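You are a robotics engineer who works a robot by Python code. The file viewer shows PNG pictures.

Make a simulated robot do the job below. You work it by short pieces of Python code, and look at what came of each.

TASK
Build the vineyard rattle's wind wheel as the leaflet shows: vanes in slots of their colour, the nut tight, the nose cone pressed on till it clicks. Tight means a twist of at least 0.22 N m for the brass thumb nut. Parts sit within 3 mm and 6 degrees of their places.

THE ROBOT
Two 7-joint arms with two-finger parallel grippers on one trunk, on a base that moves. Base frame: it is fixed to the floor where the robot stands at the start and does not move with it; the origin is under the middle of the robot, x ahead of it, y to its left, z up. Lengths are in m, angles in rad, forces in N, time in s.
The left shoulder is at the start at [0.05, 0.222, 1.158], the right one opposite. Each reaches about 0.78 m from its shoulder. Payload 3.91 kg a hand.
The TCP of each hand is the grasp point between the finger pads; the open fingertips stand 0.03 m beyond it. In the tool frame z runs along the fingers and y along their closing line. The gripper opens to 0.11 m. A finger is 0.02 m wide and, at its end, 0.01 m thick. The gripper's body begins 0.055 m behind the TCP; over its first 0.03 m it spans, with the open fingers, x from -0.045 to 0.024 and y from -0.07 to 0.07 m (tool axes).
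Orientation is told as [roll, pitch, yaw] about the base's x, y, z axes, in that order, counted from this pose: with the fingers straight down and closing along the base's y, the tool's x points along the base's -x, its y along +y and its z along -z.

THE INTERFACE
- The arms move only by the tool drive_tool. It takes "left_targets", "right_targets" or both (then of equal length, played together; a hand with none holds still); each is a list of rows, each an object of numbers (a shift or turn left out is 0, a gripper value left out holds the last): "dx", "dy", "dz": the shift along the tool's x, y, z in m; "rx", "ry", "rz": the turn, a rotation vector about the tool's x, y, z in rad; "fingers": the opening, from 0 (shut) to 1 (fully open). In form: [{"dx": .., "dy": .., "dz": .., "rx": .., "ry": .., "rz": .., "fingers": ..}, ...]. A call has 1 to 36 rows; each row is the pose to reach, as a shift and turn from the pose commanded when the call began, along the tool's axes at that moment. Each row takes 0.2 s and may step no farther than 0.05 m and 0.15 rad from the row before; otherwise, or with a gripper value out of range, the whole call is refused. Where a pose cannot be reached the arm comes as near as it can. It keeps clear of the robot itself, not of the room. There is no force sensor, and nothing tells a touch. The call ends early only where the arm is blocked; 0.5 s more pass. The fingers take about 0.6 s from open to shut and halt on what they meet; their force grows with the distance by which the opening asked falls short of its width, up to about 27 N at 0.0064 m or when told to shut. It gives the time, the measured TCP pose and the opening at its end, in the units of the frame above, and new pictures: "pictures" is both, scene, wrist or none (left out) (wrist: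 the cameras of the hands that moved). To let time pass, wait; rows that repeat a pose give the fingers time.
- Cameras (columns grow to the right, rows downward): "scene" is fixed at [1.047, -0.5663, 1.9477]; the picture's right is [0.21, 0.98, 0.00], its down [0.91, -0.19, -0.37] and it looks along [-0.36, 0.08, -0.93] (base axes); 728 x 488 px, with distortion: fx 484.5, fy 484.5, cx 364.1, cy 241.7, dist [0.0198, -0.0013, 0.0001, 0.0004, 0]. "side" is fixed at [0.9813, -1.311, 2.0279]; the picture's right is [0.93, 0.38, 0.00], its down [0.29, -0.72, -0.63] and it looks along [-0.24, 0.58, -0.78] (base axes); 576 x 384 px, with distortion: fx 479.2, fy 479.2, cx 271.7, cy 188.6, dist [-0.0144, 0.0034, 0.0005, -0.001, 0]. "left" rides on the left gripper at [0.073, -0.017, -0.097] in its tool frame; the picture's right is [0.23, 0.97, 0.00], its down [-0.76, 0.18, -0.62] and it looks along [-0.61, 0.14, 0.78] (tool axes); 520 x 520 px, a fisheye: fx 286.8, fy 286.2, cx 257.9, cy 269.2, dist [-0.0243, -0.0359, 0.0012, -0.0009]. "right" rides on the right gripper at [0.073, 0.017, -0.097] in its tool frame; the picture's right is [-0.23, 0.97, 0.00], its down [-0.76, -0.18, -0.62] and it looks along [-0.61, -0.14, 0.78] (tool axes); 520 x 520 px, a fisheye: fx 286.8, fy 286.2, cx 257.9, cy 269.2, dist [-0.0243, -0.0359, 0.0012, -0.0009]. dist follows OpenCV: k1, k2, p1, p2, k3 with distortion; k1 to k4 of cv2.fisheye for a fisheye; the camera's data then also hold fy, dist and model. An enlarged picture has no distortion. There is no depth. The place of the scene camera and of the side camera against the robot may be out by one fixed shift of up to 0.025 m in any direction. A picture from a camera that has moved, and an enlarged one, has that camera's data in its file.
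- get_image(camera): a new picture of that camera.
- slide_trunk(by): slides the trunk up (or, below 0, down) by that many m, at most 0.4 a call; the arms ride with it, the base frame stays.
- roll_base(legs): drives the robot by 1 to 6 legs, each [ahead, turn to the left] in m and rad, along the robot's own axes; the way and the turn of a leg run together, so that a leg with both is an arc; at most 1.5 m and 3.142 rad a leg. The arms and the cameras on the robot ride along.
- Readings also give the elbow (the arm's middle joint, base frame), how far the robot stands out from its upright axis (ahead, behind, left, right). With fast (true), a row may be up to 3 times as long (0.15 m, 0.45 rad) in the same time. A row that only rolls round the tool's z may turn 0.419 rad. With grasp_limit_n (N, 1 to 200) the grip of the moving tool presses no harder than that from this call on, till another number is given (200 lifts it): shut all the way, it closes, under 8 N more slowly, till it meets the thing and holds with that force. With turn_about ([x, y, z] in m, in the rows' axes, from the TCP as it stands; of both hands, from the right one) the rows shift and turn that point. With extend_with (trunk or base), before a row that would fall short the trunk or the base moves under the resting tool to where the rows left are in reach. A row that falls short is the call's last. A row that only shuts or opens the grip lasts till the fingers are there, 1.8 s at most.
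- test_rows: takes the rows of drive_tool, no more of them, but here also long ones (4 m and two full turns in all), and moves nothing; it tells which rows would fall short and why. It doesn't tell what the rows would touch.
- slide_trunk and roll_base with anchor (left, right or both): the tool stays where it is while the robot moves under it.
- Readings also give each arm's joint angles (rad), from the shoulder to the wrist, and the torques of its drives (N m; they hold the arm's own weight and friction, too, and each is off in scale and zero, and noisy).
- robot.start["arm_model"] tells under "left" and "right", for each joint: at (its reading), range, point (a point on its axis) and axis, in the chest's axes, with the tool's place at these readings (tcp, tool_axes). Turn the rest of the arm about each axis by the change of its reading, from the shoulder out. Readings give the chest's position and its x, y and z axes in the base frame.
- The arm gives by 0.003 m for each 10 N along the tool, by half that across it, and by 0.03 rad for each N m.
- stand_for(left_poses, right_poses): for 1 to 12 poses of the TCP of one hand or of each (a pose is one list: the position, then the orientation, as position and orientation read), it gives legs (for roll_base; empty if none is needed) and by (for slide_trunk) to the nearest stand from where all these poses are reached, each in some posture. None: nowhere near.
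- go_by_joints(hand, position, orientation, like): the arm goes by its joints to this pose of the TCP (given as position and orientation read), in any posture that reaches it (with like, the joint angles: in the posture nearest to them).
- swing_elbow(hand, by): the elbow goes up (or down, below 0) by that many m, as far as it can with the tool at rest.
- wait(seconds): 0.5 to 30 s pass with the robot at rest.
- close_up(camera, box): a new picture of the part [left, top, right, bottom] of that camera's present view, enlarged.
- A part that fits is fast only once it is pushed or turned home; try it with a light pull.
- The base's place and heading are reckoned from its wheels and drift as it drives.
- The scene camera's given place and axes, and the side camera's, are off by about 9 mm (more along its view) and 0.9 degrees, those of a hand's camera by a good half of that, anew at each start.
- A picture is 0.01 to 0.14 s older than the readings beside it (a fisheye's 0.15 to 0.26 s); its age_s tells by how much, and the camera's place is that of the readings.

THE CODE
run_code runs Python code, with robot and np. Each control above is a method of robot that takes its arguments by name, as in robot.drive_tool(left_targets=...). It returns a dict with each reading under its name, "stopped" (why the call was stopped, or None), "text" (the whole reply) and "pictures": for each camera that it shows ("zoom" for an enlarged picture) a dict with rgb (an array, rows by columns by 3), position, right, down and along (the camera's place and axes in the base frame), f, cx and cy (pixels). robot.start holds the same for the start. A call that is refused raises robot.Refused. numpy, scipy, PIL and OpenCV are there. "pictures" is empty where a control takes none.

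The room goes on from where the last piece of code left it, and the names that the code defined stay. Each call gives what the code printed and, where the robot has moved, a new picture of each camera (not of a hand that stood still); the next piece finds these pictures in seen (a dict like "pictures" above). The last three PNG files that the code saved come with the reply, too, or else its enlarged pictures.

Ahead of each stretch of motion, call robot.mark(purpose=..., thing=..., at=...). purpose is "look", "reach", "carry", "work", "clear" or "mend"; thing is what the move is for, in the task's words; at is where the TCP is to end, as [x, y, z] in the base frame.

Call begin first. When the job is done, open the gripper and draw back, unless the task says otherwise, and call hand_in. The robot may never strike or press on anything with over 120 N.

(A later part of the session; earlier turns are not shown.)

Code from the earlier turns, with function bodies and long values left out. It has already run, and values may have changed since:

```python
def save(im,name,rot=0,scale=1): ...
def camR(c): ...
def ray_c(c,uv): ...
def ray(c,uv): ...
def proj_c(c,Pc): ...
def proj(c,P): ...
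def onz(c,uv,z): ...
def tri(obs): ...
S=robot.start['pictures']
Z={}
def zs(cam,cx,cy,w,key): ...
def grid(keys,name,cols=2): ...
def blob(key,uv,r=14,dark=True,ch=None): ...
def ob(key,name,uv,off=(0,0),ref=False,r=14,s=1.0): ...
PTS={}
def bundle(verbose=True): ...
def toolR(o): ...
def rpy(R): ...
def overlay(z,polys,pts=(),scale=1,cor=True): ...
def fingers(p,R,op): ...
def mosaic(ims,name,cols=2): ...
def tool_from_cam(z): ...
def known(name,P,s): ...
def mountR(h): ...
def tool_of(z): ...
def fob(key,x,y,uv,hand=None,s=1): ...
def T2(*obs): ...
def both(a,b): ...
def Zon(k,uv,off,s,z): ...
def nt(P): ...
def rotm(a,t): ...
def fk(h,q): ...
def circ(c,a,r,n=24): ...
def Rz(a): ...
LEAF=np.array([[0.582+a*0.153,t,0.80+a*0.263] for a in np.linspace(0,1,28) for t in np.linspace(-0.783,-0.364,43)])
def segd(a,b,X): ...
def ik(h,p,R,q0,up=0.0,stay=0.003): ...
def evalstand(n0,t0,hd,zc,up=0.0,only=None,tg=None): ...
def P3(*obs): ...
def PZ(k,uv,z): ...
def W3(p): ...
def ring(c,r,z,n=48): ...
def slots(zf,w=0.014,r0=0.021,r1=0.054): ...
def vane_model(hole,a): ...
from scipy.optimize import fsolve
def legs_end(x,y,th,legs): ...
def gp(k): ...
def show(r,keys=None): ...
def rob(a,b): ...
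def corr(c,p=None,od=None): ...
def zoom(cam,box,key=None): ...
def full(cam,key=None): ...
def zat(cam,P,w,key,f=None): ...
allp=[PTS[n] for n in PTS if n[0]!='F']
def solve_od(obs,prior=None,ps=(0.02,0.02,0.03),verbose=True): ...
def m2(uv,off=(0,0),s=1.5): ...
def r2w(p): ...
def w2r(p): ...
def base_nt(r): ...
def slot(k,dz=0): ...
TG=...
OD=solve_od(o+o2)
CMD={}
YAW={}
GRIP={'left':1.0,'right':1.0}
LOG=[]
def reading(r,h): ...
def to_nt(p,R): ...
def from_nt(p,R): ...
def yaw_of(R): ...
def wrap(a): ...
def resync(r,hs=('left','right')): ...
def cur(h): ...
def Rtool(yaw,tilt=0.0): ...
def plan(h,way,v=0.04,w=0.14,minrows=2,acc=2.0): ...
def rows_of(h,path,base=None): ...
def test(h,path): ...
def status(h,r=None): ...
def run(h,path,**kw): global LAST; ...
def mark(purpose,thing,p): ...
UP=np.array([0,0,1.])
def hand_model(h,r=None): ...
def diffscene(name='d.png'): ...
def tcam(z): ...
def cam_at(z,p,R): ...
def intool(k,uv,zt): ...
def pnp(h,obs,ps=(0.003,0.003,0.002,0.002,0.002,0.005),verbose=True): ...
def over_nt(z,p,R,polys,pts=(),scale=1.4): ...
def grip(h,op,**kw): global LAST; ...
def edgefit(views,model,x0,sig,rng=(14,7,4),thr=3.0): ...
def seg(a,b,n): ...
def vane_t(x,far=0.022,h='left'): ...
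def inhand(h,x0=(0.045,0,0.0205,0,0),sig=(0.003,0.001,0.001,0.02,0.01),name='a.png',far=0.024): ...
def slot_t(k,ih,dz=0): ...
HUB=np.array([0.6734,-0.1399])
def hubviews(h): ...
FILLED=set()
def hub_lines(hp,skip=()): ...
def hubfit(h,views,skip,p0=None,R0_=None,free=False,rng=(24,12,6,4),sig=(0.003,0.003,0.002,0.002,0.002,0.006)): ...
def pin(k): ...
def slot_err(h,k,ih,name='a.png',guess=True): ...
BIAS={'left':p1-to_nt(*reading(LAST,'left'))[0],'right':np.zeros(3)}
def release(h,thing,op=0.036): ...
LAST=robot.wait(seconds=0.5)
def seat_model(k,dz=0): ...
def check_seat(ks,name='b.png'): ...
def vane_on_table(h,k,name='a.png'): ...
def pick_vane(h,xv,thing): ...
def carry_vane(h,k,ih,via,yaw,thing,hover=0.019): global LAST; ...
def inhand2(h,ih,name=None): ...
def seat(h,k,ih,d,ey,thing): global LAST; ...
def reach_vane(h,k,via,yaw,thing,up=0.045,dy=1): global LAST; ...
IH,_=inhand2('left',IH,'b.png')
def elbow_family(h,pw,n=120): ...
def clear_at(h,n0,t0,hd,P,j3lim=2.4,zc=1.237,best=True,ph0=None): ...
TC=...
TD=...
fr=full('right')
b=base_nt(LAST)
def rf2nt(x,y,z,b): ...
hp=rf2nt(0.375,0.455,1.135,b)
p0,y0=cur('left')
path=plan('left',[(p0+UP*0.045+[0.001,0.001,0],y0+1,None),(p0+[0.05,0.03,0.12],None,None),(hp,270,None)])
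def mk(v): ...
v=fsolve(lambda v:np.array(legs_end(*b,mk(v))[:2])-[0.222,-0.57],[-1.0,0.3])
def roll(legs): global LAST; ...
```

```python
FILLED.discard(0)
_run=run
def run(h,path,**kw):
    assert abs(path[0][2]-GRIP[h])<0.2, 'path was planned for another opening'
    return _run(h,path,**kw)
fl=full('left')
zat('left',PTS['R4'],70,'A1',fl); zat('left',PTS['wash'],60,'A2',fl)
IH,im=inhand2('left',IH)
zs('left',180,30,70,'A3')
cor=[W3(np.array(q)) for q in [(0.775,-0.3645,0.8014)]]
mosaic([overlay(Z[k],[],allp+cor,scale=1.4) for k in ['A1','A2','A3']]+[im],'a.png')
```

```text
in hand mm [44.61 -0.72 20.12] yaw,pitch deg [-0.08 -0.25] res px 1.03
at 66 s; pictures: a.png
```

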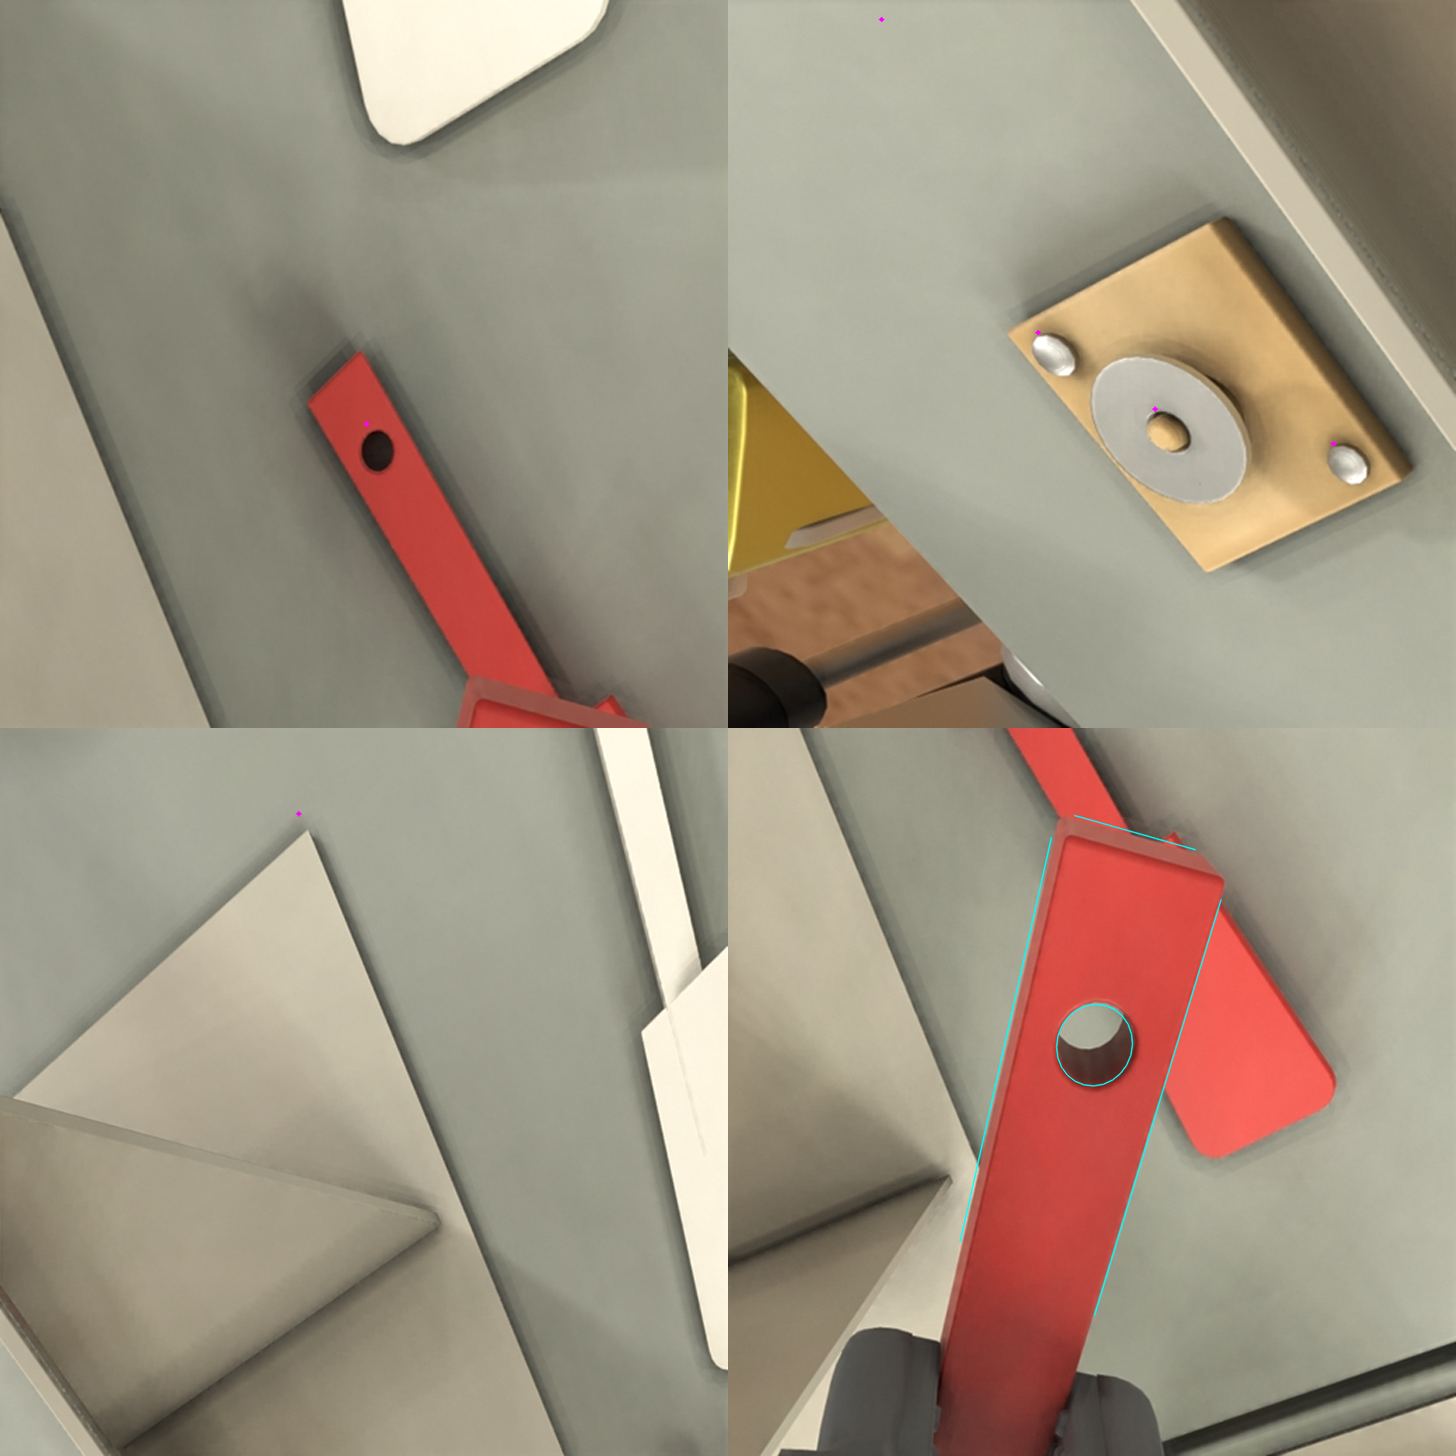

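```python
o=[('A1',PTS['R4'],m2((377,451),s=1.4)),('A2',PTS['wash'],m2((1169,430),(728,0),1.4)),('A2',PTS['wr1'],m2((1053,355),(728,0),1.4)),('A2',PTS['wr2'],m2((1347,464),(728,0),1.4)),('A3',cor[0],m2((308,829),(0,728),1.4))]
def set_od(x):
    global OD
    for h in YAW: YAW[h]+=x[2]-OD[2]
    OD=np.array(x)
set_od(solve_od(o)); b=base_nt(LAST); print(b,np.degrees(b[2]))
p,R=pnp('left',[(k,nt(P),uv) for k,P,uv in o]); BIAS['left']=np.array([0,0,0.0015])
IH,_=inhand('left',IH,name=None)
def sim(h,path,pr=True):
    """predict postures along a path, keeping close to the last one"""
    b=base_nt(LAST); c=np.array([b[0],b[1],LAST['chest position'][2]]); Q=Rz(b[2]); q=np.array(LAST[h+'_joint angles']); out=[]
    for i,(p,R,g,y) in enumerate(path):
        q,e,P=ik(h,Q.T@(p-c),Q.T@R,q); Pw=P@Q.T+c
        body=[p+R@np.array(v) for v in [(0,-0.07,-0.06),(0,0.07,-0.06),(0,-0.07,-0.11),(0,0.07,-0.11),(0.085,-0.017,-0.097),(-0.045,0,-0.06),(0,0,0.03),(-0.11,0,0.03),(0.06,0,0.03)]]
        out.append((segd(Pw[3],Pw[5],LEAF),min(np.linalg.norm(LEAF-v,axis=1).min() for v in body)))
        if pr and (i%3==0 or i==len(path)-1): print(p,round(np.degrees(y)),np.round(q,2),'e %.3f'%e,'elbow',np.round(Pw[3],2),'clear arm %.3f hand %.3f'%out[-1])
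    print('min clear',np.min(out,axis=0))
s=slot_t(0,IH)-BIAS['left']; print(cur('left'))
path=plan('left',[((0.77,-0.42,1.134),None,None),((0.66,-0.21,1.08),None,None),(s+[0.0,-0.003,0.085],183,None),(s+UP*0.022,180,None)])
test('left',path); sim('left',path)
```

```text
OD [-0.0028  0.0138  0.0071] res mm [0.38 0.55 0.75 0.47 1.54]
(np.float64(0.21969030656617036), np.float64(-0.5831410916505125), np.float64(-0.9793126350794036)) -56.110480813885154
true [ 0.8071 -0.638   1.133 ] minus cmd mm [-0.67  1.17 -1.38] mrad [-0.9  0.8 -1.3] res [0.5  0.09 0.3  0.14 0.45]
in hand mm [44.24 -0.36 22.36] yaw,pitch deg [ 0.03 -0.39] res px 0.51
(array([ 0.8078, -0.6391,  1.1344]), np.float64(234.50433019577218))
20 rows; left hand would fall short: row 12, 13, 14, 15, 16, 17, 18, 19, 20 (row 12: joint 2, 6 at its end (1 is at the shoulder); short by 0.034 m and 0.052 rad; another posture of the arm reaches the last pose; with extend_with the robot looks for a place from which the rows are in reach)
[ 0.8075 -0.6295  1.1344] 234 [ 1.87  1.49 -1.6   1.75 -1.5   1.83  2.19] e 0.000 elbow [ 0.7  -0.37  1.25] clear arm 0.190 hand 0.042
[ 0.7949 -0.5261  1.1343] 225 [ 1.9   1.8  -1.54  1.9  -1.53  1.93  1.87] e 0.000 elbow [ 0.65 -0.3   1.22] clear arm 0.188 hand 0.045
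[ 0.7688 -0.4156  1.134 ] 216 [ 1.79  2.13 -1.37  1.97 -1.53  1.98  1.43] e 0.000 elbow [ 0.57 -0.24  1.21] clear arm 0.216 hand 0.053
[ 0.7251 -0.3122  1.1195] 207 [ 1.78  2.46 -1.33  1.98 -1.58  1.98  0.94] e 0.000 elbow [ 0.48 -0.21  1.2 ] clear arm 0.242 hand 0.059
[ 0.6678 -0.2203  1.086 ] 198 [ 1.78  2.54 -1.38  1.73 -1.7   1.98  0.45] e 0.051 elbow [ 0.46 -0.21  1.19] clear arm 0.254 hand 0.122
[ 0.6082 -0.157   1.0151] 187 [ 1.97  2.54 -1.43  1.29 -1.99  1.98 -0.21] e 0.098 elbow [ 0.47 -0.22  1.15] clear arm 0.271 hand 0.175
[ 0.5942 -0.14    0.9161] 180 [ 2.54  2.54 -1.07  1.06 -2.83  1.98 -0.93] e 0.091 elbow [ 0.51 -0.28  1.05] clear arm 0.207 hand 0.173
[ 0.5942 -0.1399  0.9069] 180 [ 2.55  2.54 -1.08  1.04 -2.83  1.98 -0.93] e 0.089 elbow [ 0.51 -0.28  1.05] clear arm 0.206 hand 0.171
min clear [0.1853 0.039 ]
at 66 s; pictures: scene, side, 263_zoom.png
```

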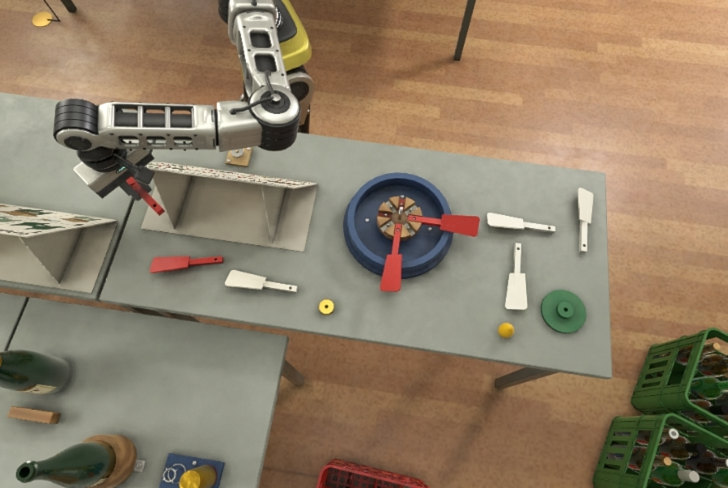

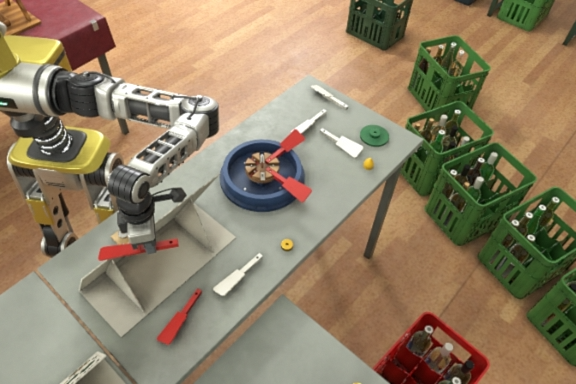

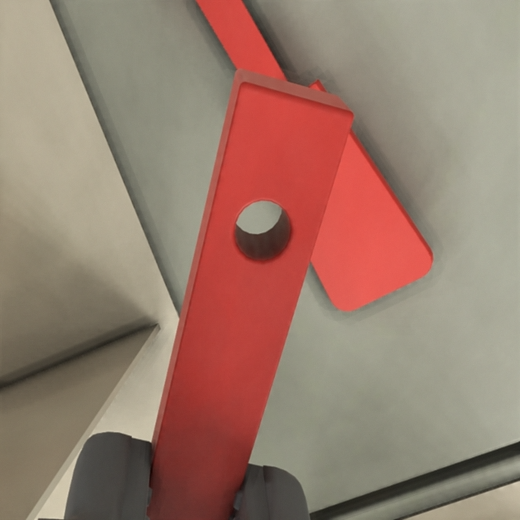

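```python
IH=np.array([0.0444,-0.0004,0.0205,0.0,-0.004])
s=slot_t(2,IH)-BIAS['left']
path=plan('left',[((0.81,-0.42,1.134),None,None),((0.79,-0.26,1.10),None,None),((0.71,-0.22,1.0),262,None),(s+[0.0,-0.002,0.06],269,None),(s+UP*0.022,270,None)])
test('left',path+[(s,path[-1][1],0,path[-1][3])]); sim('left',path)
```

```text
19 rows; every row is in reach
[ 0.8081 -0.6291  1.1344] 235 [ 1.87  1.49 -1.6   1.75 -1.5   1.83  2.21] e 0.000 elbow [ 0.7  -0.37  1.25] clear arm 0.190 hand 0.043
[ 0.8098 -0.5207  1.1343] 240 [ 1.9   1.79 -1.54  1.83 -1.55  1.93  2.08] e 0.000 elbow [ 0.65 -0.3   1.22] clear arm 0.187 hand 0.046
[ 0.8097 -0.4027  1.1335] 246 [ 1.82  2.06 -1.4   1.78 -1.61  1.98  1.84] e 0.000 elbow [ 0.59 -0.25  1.21] clear arm 0.207 hand 0.051
[ 0.7979 -0.2876  1.1129] 252 [ 1.8   2.27 -1.38  1.64 -1.7   1.95  1.57] e 0.000 elbow [ 0.54 -0.22  1.2 ] clear arm 0.227 hand 0.035
[ 0.7405 -0.2264  1.039 ] 259 [ 2.09  2.54 -1.5   1.72 -1.97  1.98  1.44] e 0.001 elbow [ 0.47 -0.23  1.12] clear arm 0.205 hand 0.033
[ 0.6734 -0.2213  0.9439] 269 [ 1.05  2.51 -2.04  1.85 -1.26  0.73  1.63] e 0.000 elbow [ 0.48 -0.23  1.34] clear arm 0.171 hand 0.038
[ 0.6734 -0.2193  0.905 ] 270 [ 1.12  2.43 -2.16  1.79 -1.31  0.66  1.67] e 0.000 elbow [ 0.49 -0.22  1.32] clear arm 0.160 hand 0.054
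min clear [0.1605 0.0236]
at 66 s; pictures: scene, side
```

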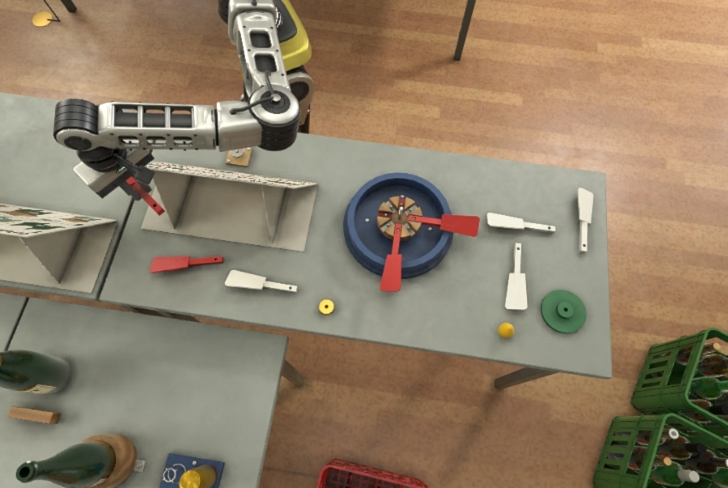

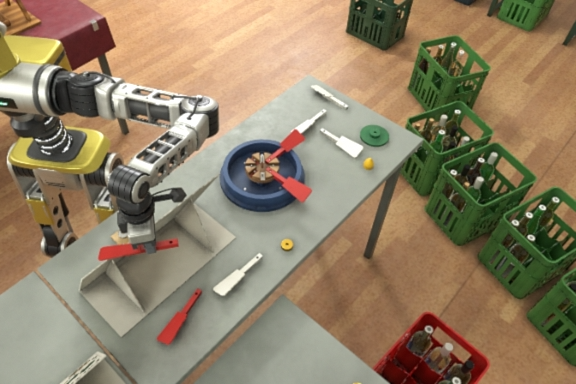

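```python
path=plan('left',[((0.815,-0.32,1.136),None,None),((0.775,-0.205,1.085),None,None),((0.70,-0.208,0.985),265,None),(s+[0.0,0.0,0.055],269.5,None),(s+UP*0.022,270,None)])
test('left',path+[(s,path[-1][1],0,path[-1][3])]); sim('left',path,False)
res=robot.test_rows(left_targets=rows_of('left',path))['text']; print(res)
if res=='every row is in reach':
    mark('mend','red vane',s); run('left',path); LAST=robot.wait(seconds=0.5)
    IH,_=inhand2('left',IH,'b.png')
    d,ey,_=slot_err('left',2,IH)
```

```text
20 rows; every row is in reach
min clear [0.1605 0.041 ]
every row is in reach
NOTE ["left joints allow a turn about the tool's z of: [4.712, -3.142]"]
left t 70.5 at [ 0.6746 -0.2213  0.9033] yaw 270.09 err mm [ 1.2 -2.  -1.7] mrad [ 0. -2.  1.] open 0.0129 
  q [0.979, 2.351, -2.175, 1.794, -1.148, 0.524, 1.604] elbow [ 0.5208 -0.2343  1.3385] chest z 1.2364 tq [-5.69, 6.15, 3.44, -1.54, -0.06, -0.03, 0.12]
in hand mm [44.38 -0.74 20.51] yaw,pitch deg [-0.18 -0.23] res px 0.58
true [ 0.6741 -0.2198  0.9047] minus cmd mm [ 0.7  -0.52 -0.32] mrad [-0.5 -1.2  2. ] res px 0.51 []
hole->pin mm [  0.09   0.56 -20.15] yaw deg -0.30 slope deg 0.26
at 71 s; pictures: scene, left, side, b.png, a.png
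```

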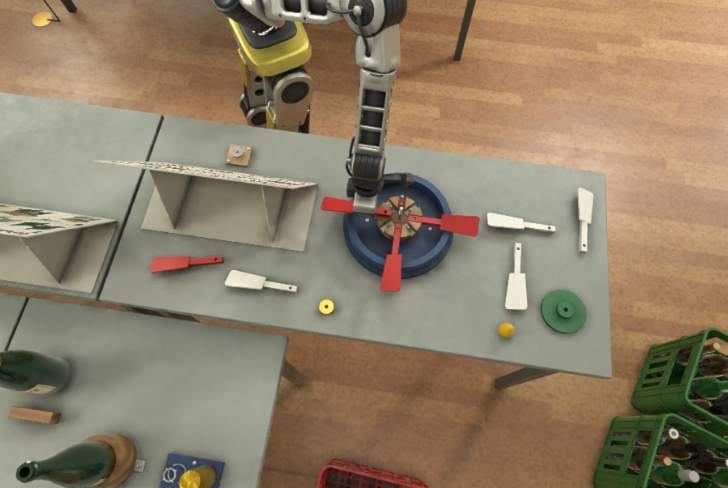

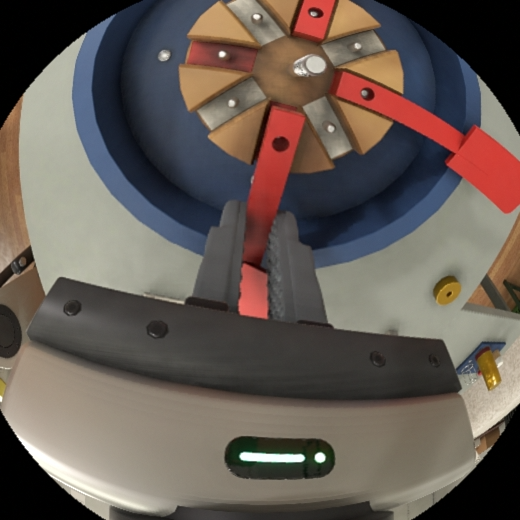

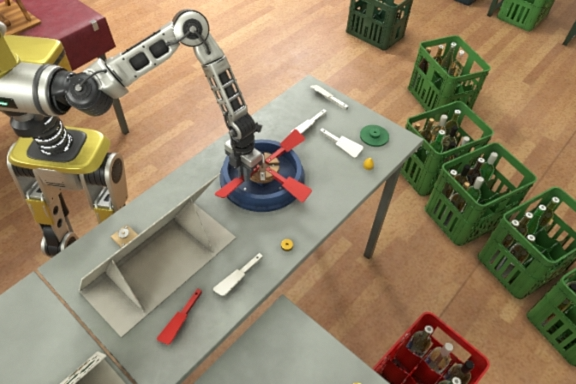

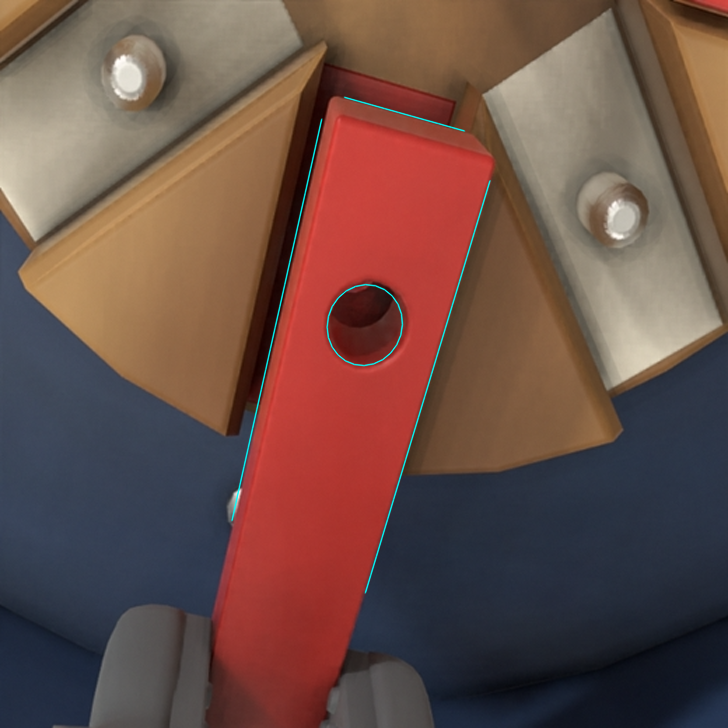

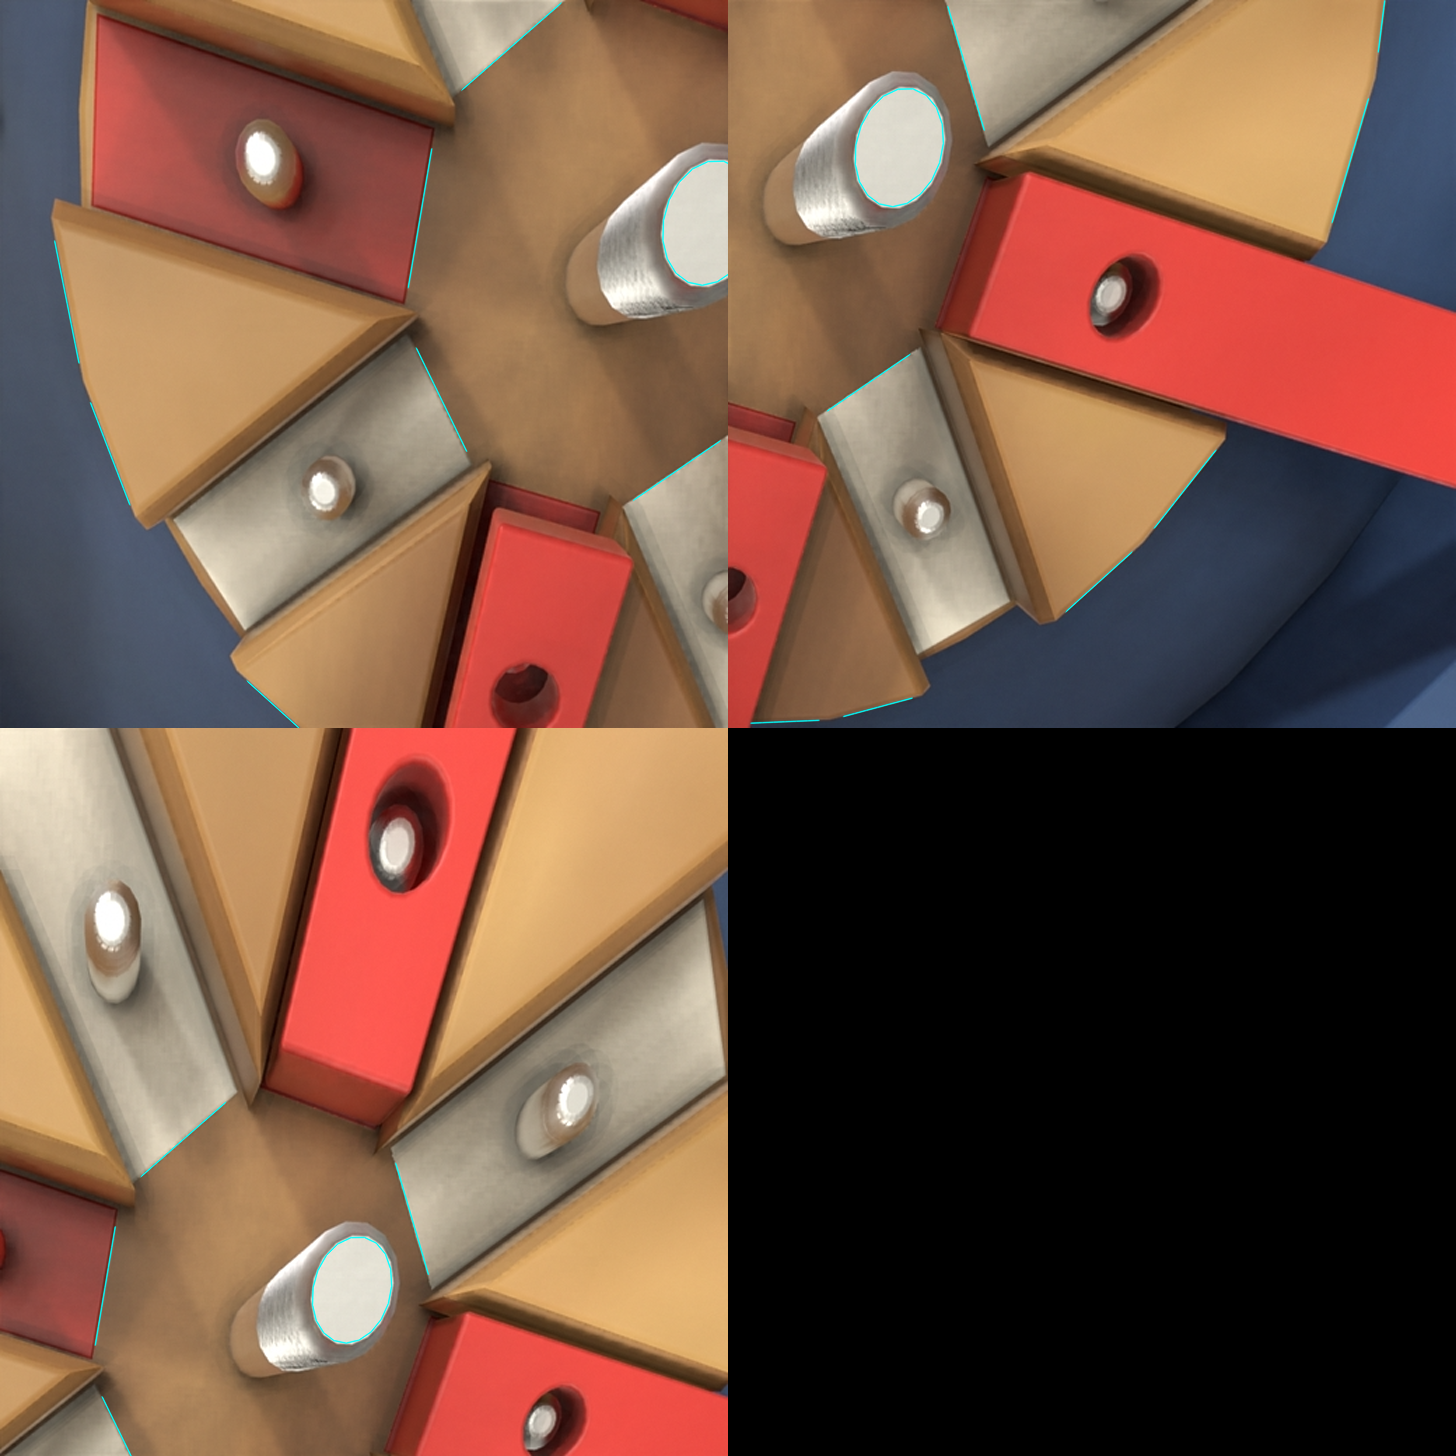

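```python
d=seat('left',2,IH,d+UP*0.0005,ey,'red vane')
```

```text
NOTE ["left joints allow a turn about the tool's z of: [4.712, -3.142]"]
left t 72.3 at [ 0.6744 -0.2188  0.8873] yaw 269.97 err mm [ 1.1 -0.   1.1] mrad [-0. -4.  5.] open 0.0129 
  q [1.014, 2.314, -2.227, 1.758, -1.143, 0.496, 1.595] elbow [ 0.5303 -0.2305  1.3275] chest z 1.2366 tq [-4.86, 4.64, 2.38, -0.83, 0.0, 0.03, -0.01]
in hand mm [44.59 -0.77 20.52] yaw,pitch deg [-0.22 -0.23] res px 0.6
true [ 0.674  -0.2179  0.8897] minus cmd mm [0.74 0.82 3.5 ] mrad [-1.1 -1.5  4.9] res px 0.52 []
hole->pin mm [ 0.08 -1.33 -5.09] yaw deg -0.16 slope deg 0.29
at 72 s; pictures: scene, left, side, a.png
```

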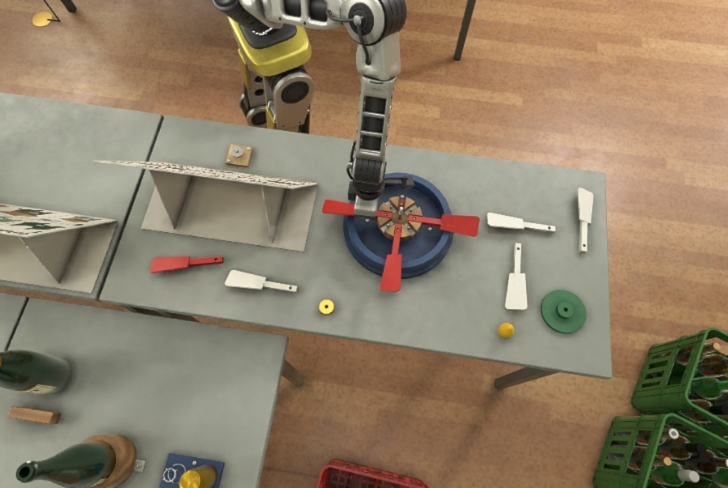

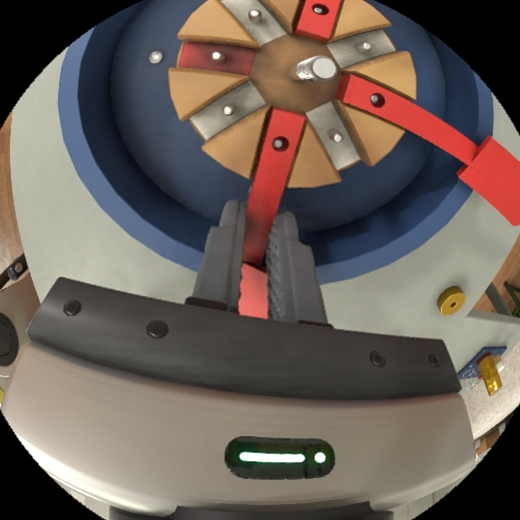

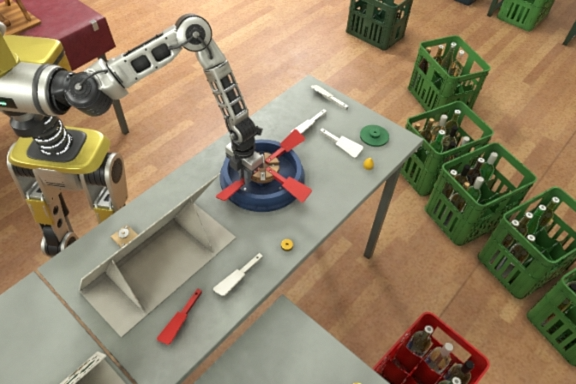

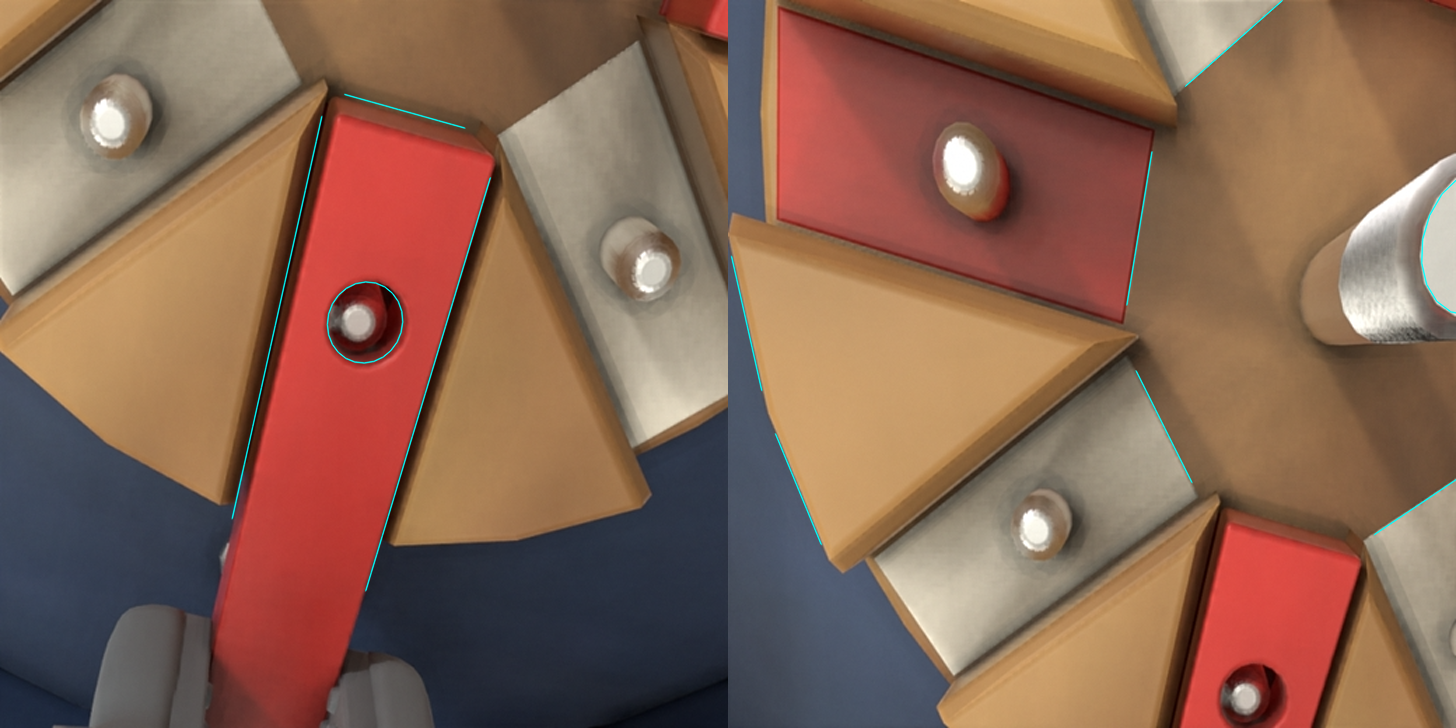

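```python
FILLED.add(2)
release('left','red vane')
p0,y0=cur('left'); g=gp('R4')-BIAS['left']*[1,1,0]; print(g)
path=plan('left',[(p0+UP*0.045,y0,None),((0.77,-0.235,0.97),None,None),((0.852,-0.36,0.98),272,None),((0.855,-0.54,0.96),278,None),(g+[0.005,0,0.085],281,None)])
end=plan('left',[(g,281,None)])[-1]
test('left',path+[end]); sim('left',path+[end])
```

```text
left opening 0.0359 t 73.0 
[ 0.8433 -0.6154  0.8339]
18 rows; every row is in reach
[ 0.6733 -0.2187  0.896 ] 270 [ 1.    2.34 -2.2   1.77 -1.14  0.51  1.59] e 0.000 elbow [ 0.52 -0.23  1.33] clear arm 0.159 hand 0.057
[ 0.7337 -0.2268  0.9621] 270 [ 0.91  2.36 -1.91  1.7  -1.04  0.76  1.58] e 0.000 elbow [ 0.53 -0.24  1.35] clear arm 0.164 hand 0.071
[ 0.8249 -0.2877  0.9774] 271 [ 0.86  2.14 -1.65  1.52 -1.07  0.94  1.77] e 0.000 elbow [ 0.59 -0.26  1.33] clear arm 0.157 hand 0.081
[ 0.8532 -0.3974  0.9788] 273 [ 0.81  1.98 -1.4   1.59 -1.26  1.04  2.15] e 0.000 elbow [ 0.63 -0.29  1.31] clear arm 0.152 hand 0.054
[ 0.8549 -0.5122  0.9654] 277 [ 0.82  1.74 -1.22  1.63 -1.47  1.18  2.56] e 0.000 elbow [ 0.67 -0.32  1.26] clear arm 0.140 hand 0.052
[ 0.8493 -0.608   0.9247] 281 [ 0.86  1.44 -1.18  1.54 -1.65  1.25  2.83] e 0.000 elbow [ 0.7  -0.38  1.21] clear arm 0.104 hand 0.054
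[ 0.8433 -0.6154  0.8339] 281 [ 0.74  1.29 -1.25  1.38 -1.7   1.06  2.83] e 0.000 elbow [ 0.71 -0.41  1.17] clear arm 0.051 hand 0.094
min clear [0.0509 0.0468]
at 73 s; pictures: scene, left, side
```

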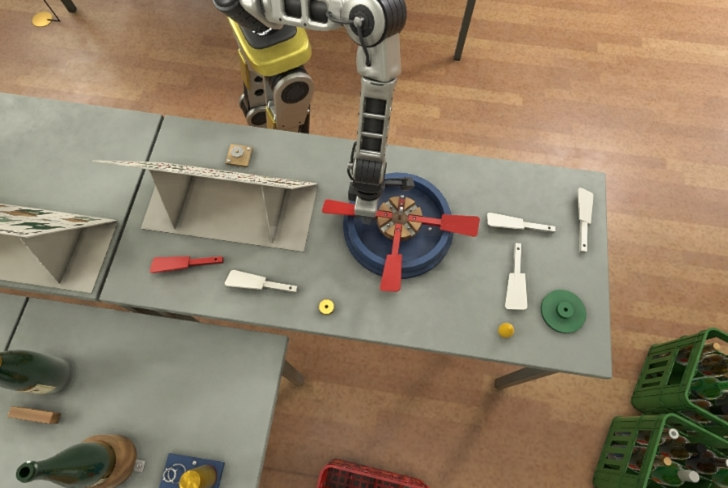

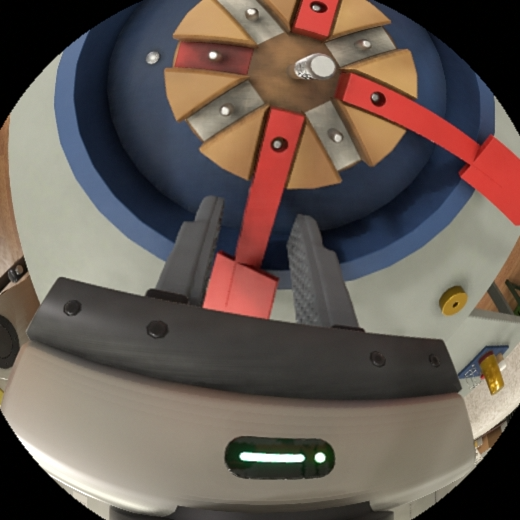

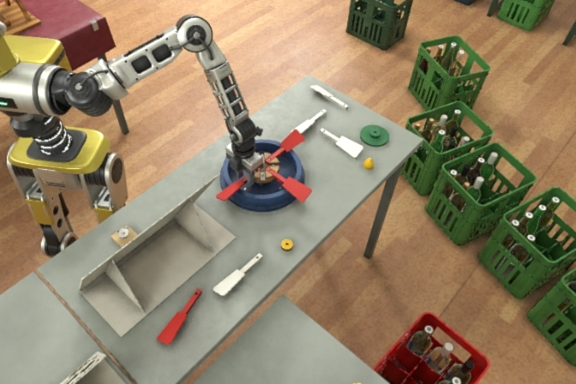

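```python
mark('reach','red vane',g); run('left',path)
def arm_clear(h='left',dz=0):
    E=nt(r2w(LAST[h+'_elbow'])); p,R=to_nt(*reading(LAST,h)); w=p-R[:,2]*0.19
    b=base_nt(LAST); c=np.array([b[0],b[1],LAST['chest position'][2]]); Q=Rz(b[2]); fam=elbow_family(h,Q.T@(w-c)); i=np.argmin([np.linalg.norm(Q@f[4]+c-E) for f in fam])
    print('clear now %.3f'%segd(E,w,LEAF),'swivel',fam[i][0]); return fam[i][0]
ph=arm_clear(); b=base_nt(LAST)
for p_ in (ph,ph+10,ph-10,ph-20): print(p_,clear_at('left',b[0],b[1],np.degrees(b[2]),gp('R4'),2.56,ph0=p_))
check_seat([2,4,6])
```

```text
NOTE ["left joints allow a turn about the tool's z of: [5.76, -0.175]"]
left t 76.9 at [ 0.8498 -0.6146  0.9173] yaw 280.86 err mm [ 1.6  0.8 -1.6] mrad [ 3. -3. -3.] open 0.0359 
  q [0.625, 1.389, -0.902, 1.525, -1.716, 1.3, 2.841] elbow [ 0.7026 -0.3795  1.1887] chest z 1.2376 tq [6.6, 9.62, 5.75, 0.35, 0.1, -0.06, -0.01]
clear now 0.094 swivel 84.0
84.0 (np.float64(0.03790626704025359), np.float64(84.0), np.float64(0.5791710773983996), np.float64(1.188305408831726), np.float64(0.9724789895923432), array([ 0.6957, -0.397 ,  1.1438]))
94.0 (np.float64(0.019877781281851966), np.float64(94.5), np.float64(0.391477453800446), np.float64(1.1156359705934016), np.float64(0.650636063170338), array([ 0.6823, -0.3929,  1.1158]))
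74.0 (np.float64(0.05306176851317921), np.float64(73.5), np.float64(0.8538691939769393), np.float64(1.2290948301828177), np.float64(1.379796041698786), array([ 0.7073, -0.4066,  1.1713]))
64.0 (np.float64(0.06291059910748356), np.float64(64.5), np.float64(1.1235572937341758), np.float64(1.229051306145806), np.float64(1.7627539490732875), array([ 0.7156, -0.4189,  1.1938]))
at 77 s; pictures: scene, left, side, b.png
```

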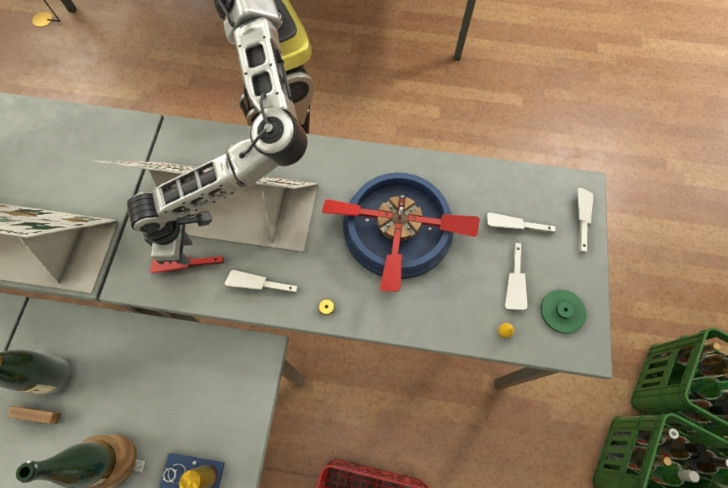

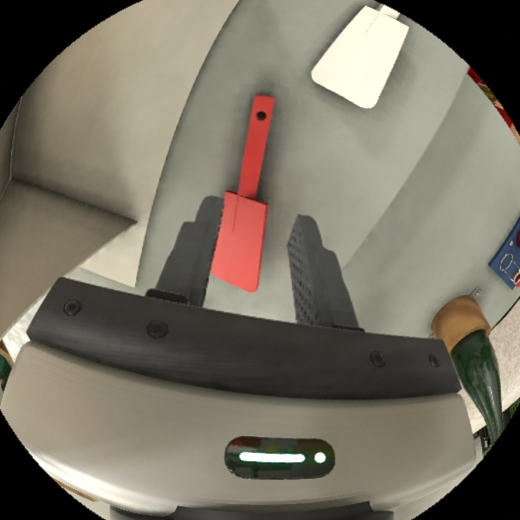

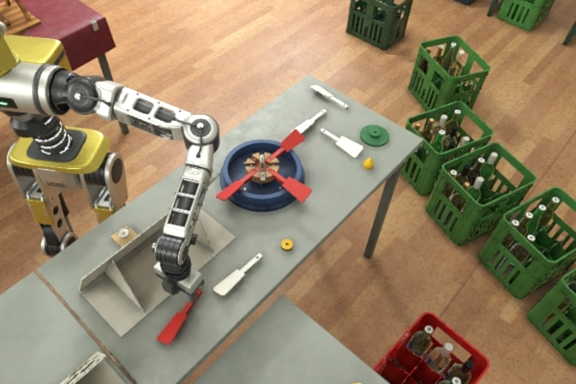

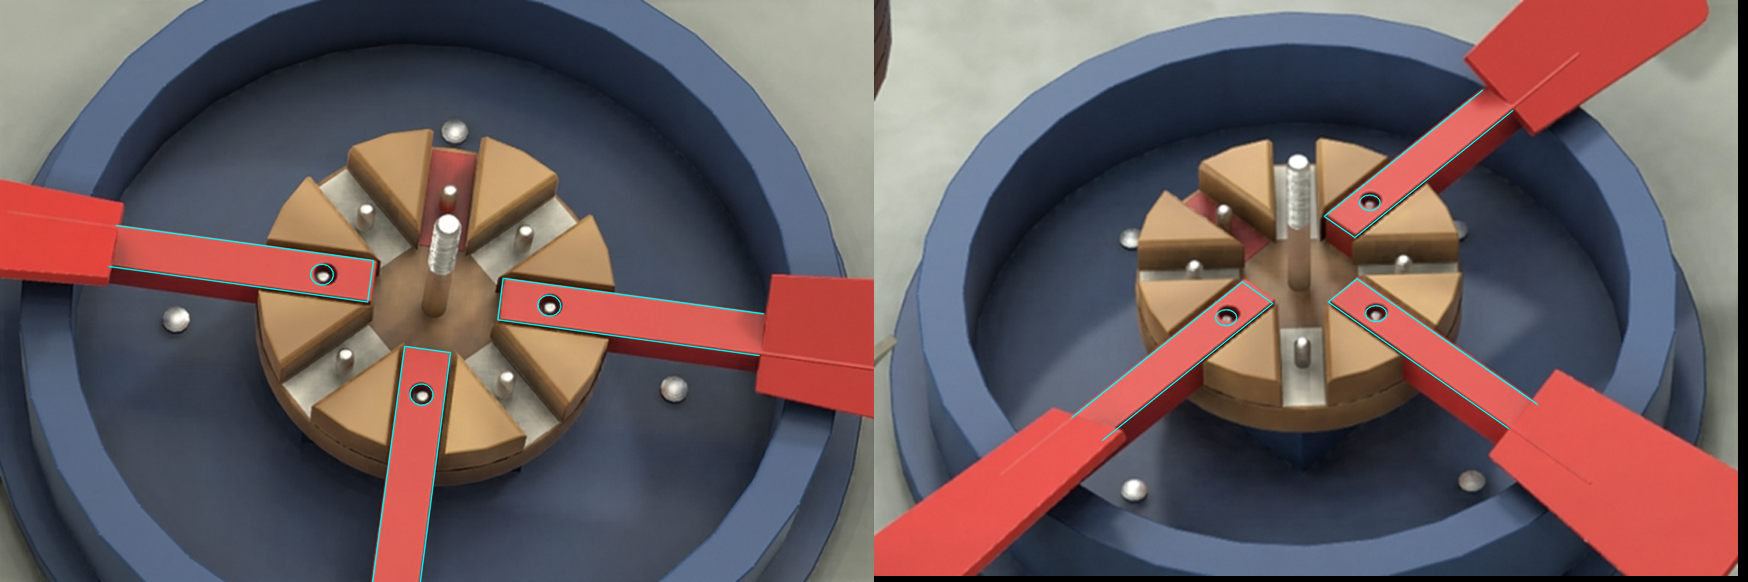

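```python
LAST=robot.swing_elbow(hand='left',by=0.095); status('left'); print(LAST['text'].split('\n')[-1]); ph=arm_clear()
o=clear_at('left',b[0],b[1],np.degrees(b[2]),gp('R4'),2.56,ph0=ph+8); print(o)
if o[0]>0.06:
    path=plan('left',[(g+UP*0.03,282,None)],v=0.02,minrows=3); test('left',path); run('left',path); ph=arm_clear()
    print(clear_at('left',b[0],b[1],np.degrees(b[2]),gp('R4'),2.56,ph0=ph))
    LAST=robot.wait(seconds=0.5); xv=vane_on_table('left','R4')
```

```text
left t 79.3 at [ 0.8495 -0.6147  0.9177] yaw 280.86 err mm [ 1.3  0.7 -1.2] mrad [ 1. -3. -3.] open 0.0359 
  q [1.995, 1.349, -2.522, 1.532, -1.447, 1.04, 2.845] elbow [ 0.7143 -0.4033  1.254 ] chest z 1.2358 tq [7.08, -4.16, 5.51, -1.1, -0.02, 0.1, 0.05]
chest axes: [[0.2247, -0.9744, 0.0], [0.9744, 0.2247, 0.0], [0.0, 0.0, 1.0]]
clear now 0.114 swivel 63.0
(np.float64(0.05658057191509735), np.float64(70.5), np.float64(0.9433645683901412), np.float64(1.232917305999003), np.float64(1.5070520665528513), array([ 0.7103, -0.4103,  1.1789]))
at 79 s; pictures: scene, side
```

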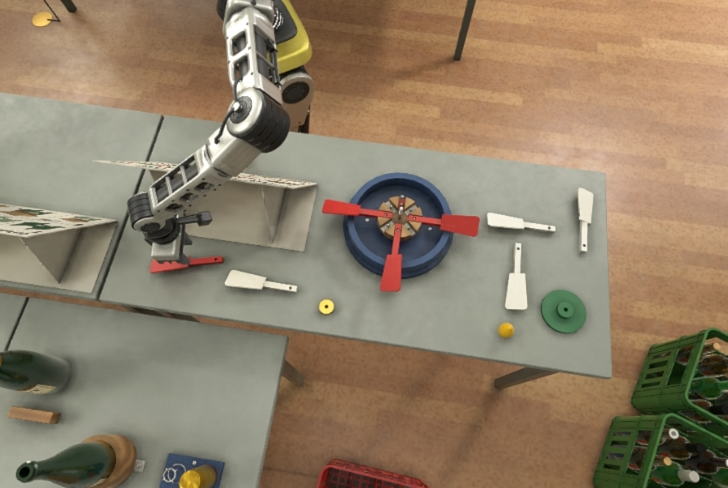

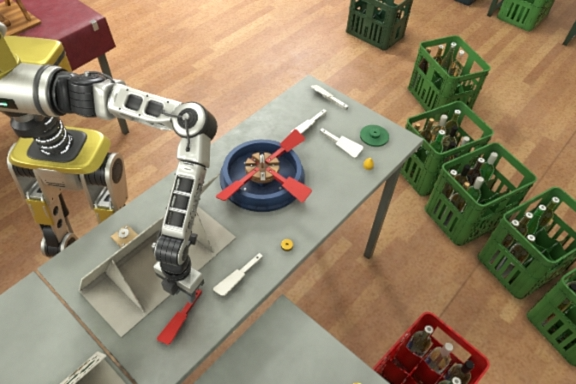

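```python
path=plan('left',[(g+UP*0.03,282,None)],v=0.02,minrows=3); test('left',path); sim('left',path+[end])
run('left',path); ph=arm_clear()
print(clear_at('left',b[0],b[1],np.degrees(b[2]),gp('R4'),2.56,ph0=ph))
LAST=robot.wait(seconds=0.5); xv=vane_on_table('left','R4')
```

```text
5 rows; every row is in reach
[ 0.8478 -0.6154  0.9142] 281 [ 1.98  1.34 -2.52  1.53 -1.44  1.02  2.85] e 0.000 elbow [ 0.71 -0.41  1.25] clear arm 0.111 hand 0.058
[ 0.8437 -0.6154  0.8684] 282 [ 1.8   1.26 -2.52  1.46 -1.38  0.86  2.86] e 0.000 elbow [ 0.72 -0.43  1.24] clear arm 0.088 hand 0.077
[ 0.8433 -0.6154  0.8339] 281 [ 1.66  1.19 -2.51  1.38 -1.31  0.75  2.81] e 0.000 elbow [ 0.73 -0.45  1.23] clear arm 0.075 hand 0.094
min clear [0.0751 0.0578]
NOTE ["left joints allow a turn about the tool's z of: [5.76, -0.175]"]
left t 80.5 at [ 0.8443 -0.6145  0.8643] yaw 281.72 err mm [1.  0.9 0.4] mrad [ 3. -3. -5.] open 0.0359 
  q [1.628, 1.293, -2.297, 1.449, -1.459, 0.909, 2.866] elbow [ 0.7208 -0.4206  1.231 ] chest z 1.2376 tq [8.63, -0.3, 4.44, -0.91, -0.05, 0.07, 0.1]
clear now 0.084 swivel 58.5
(np.float64(0.0680746673886019), np.float64(58.5), np.float64(1.2900396788457307), np.float64(1.2104787796944558), np.float64(2.0048951029824207), array([ 0.7201, -0.429 ,  1.2079]))
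vane in tool mm [44.24 -3.02 51.22] expected [44.86 -3.75 51.4 ] yaw -2.50 res 0.12
at 81 s; pictures: scene, left, side, a.png
```

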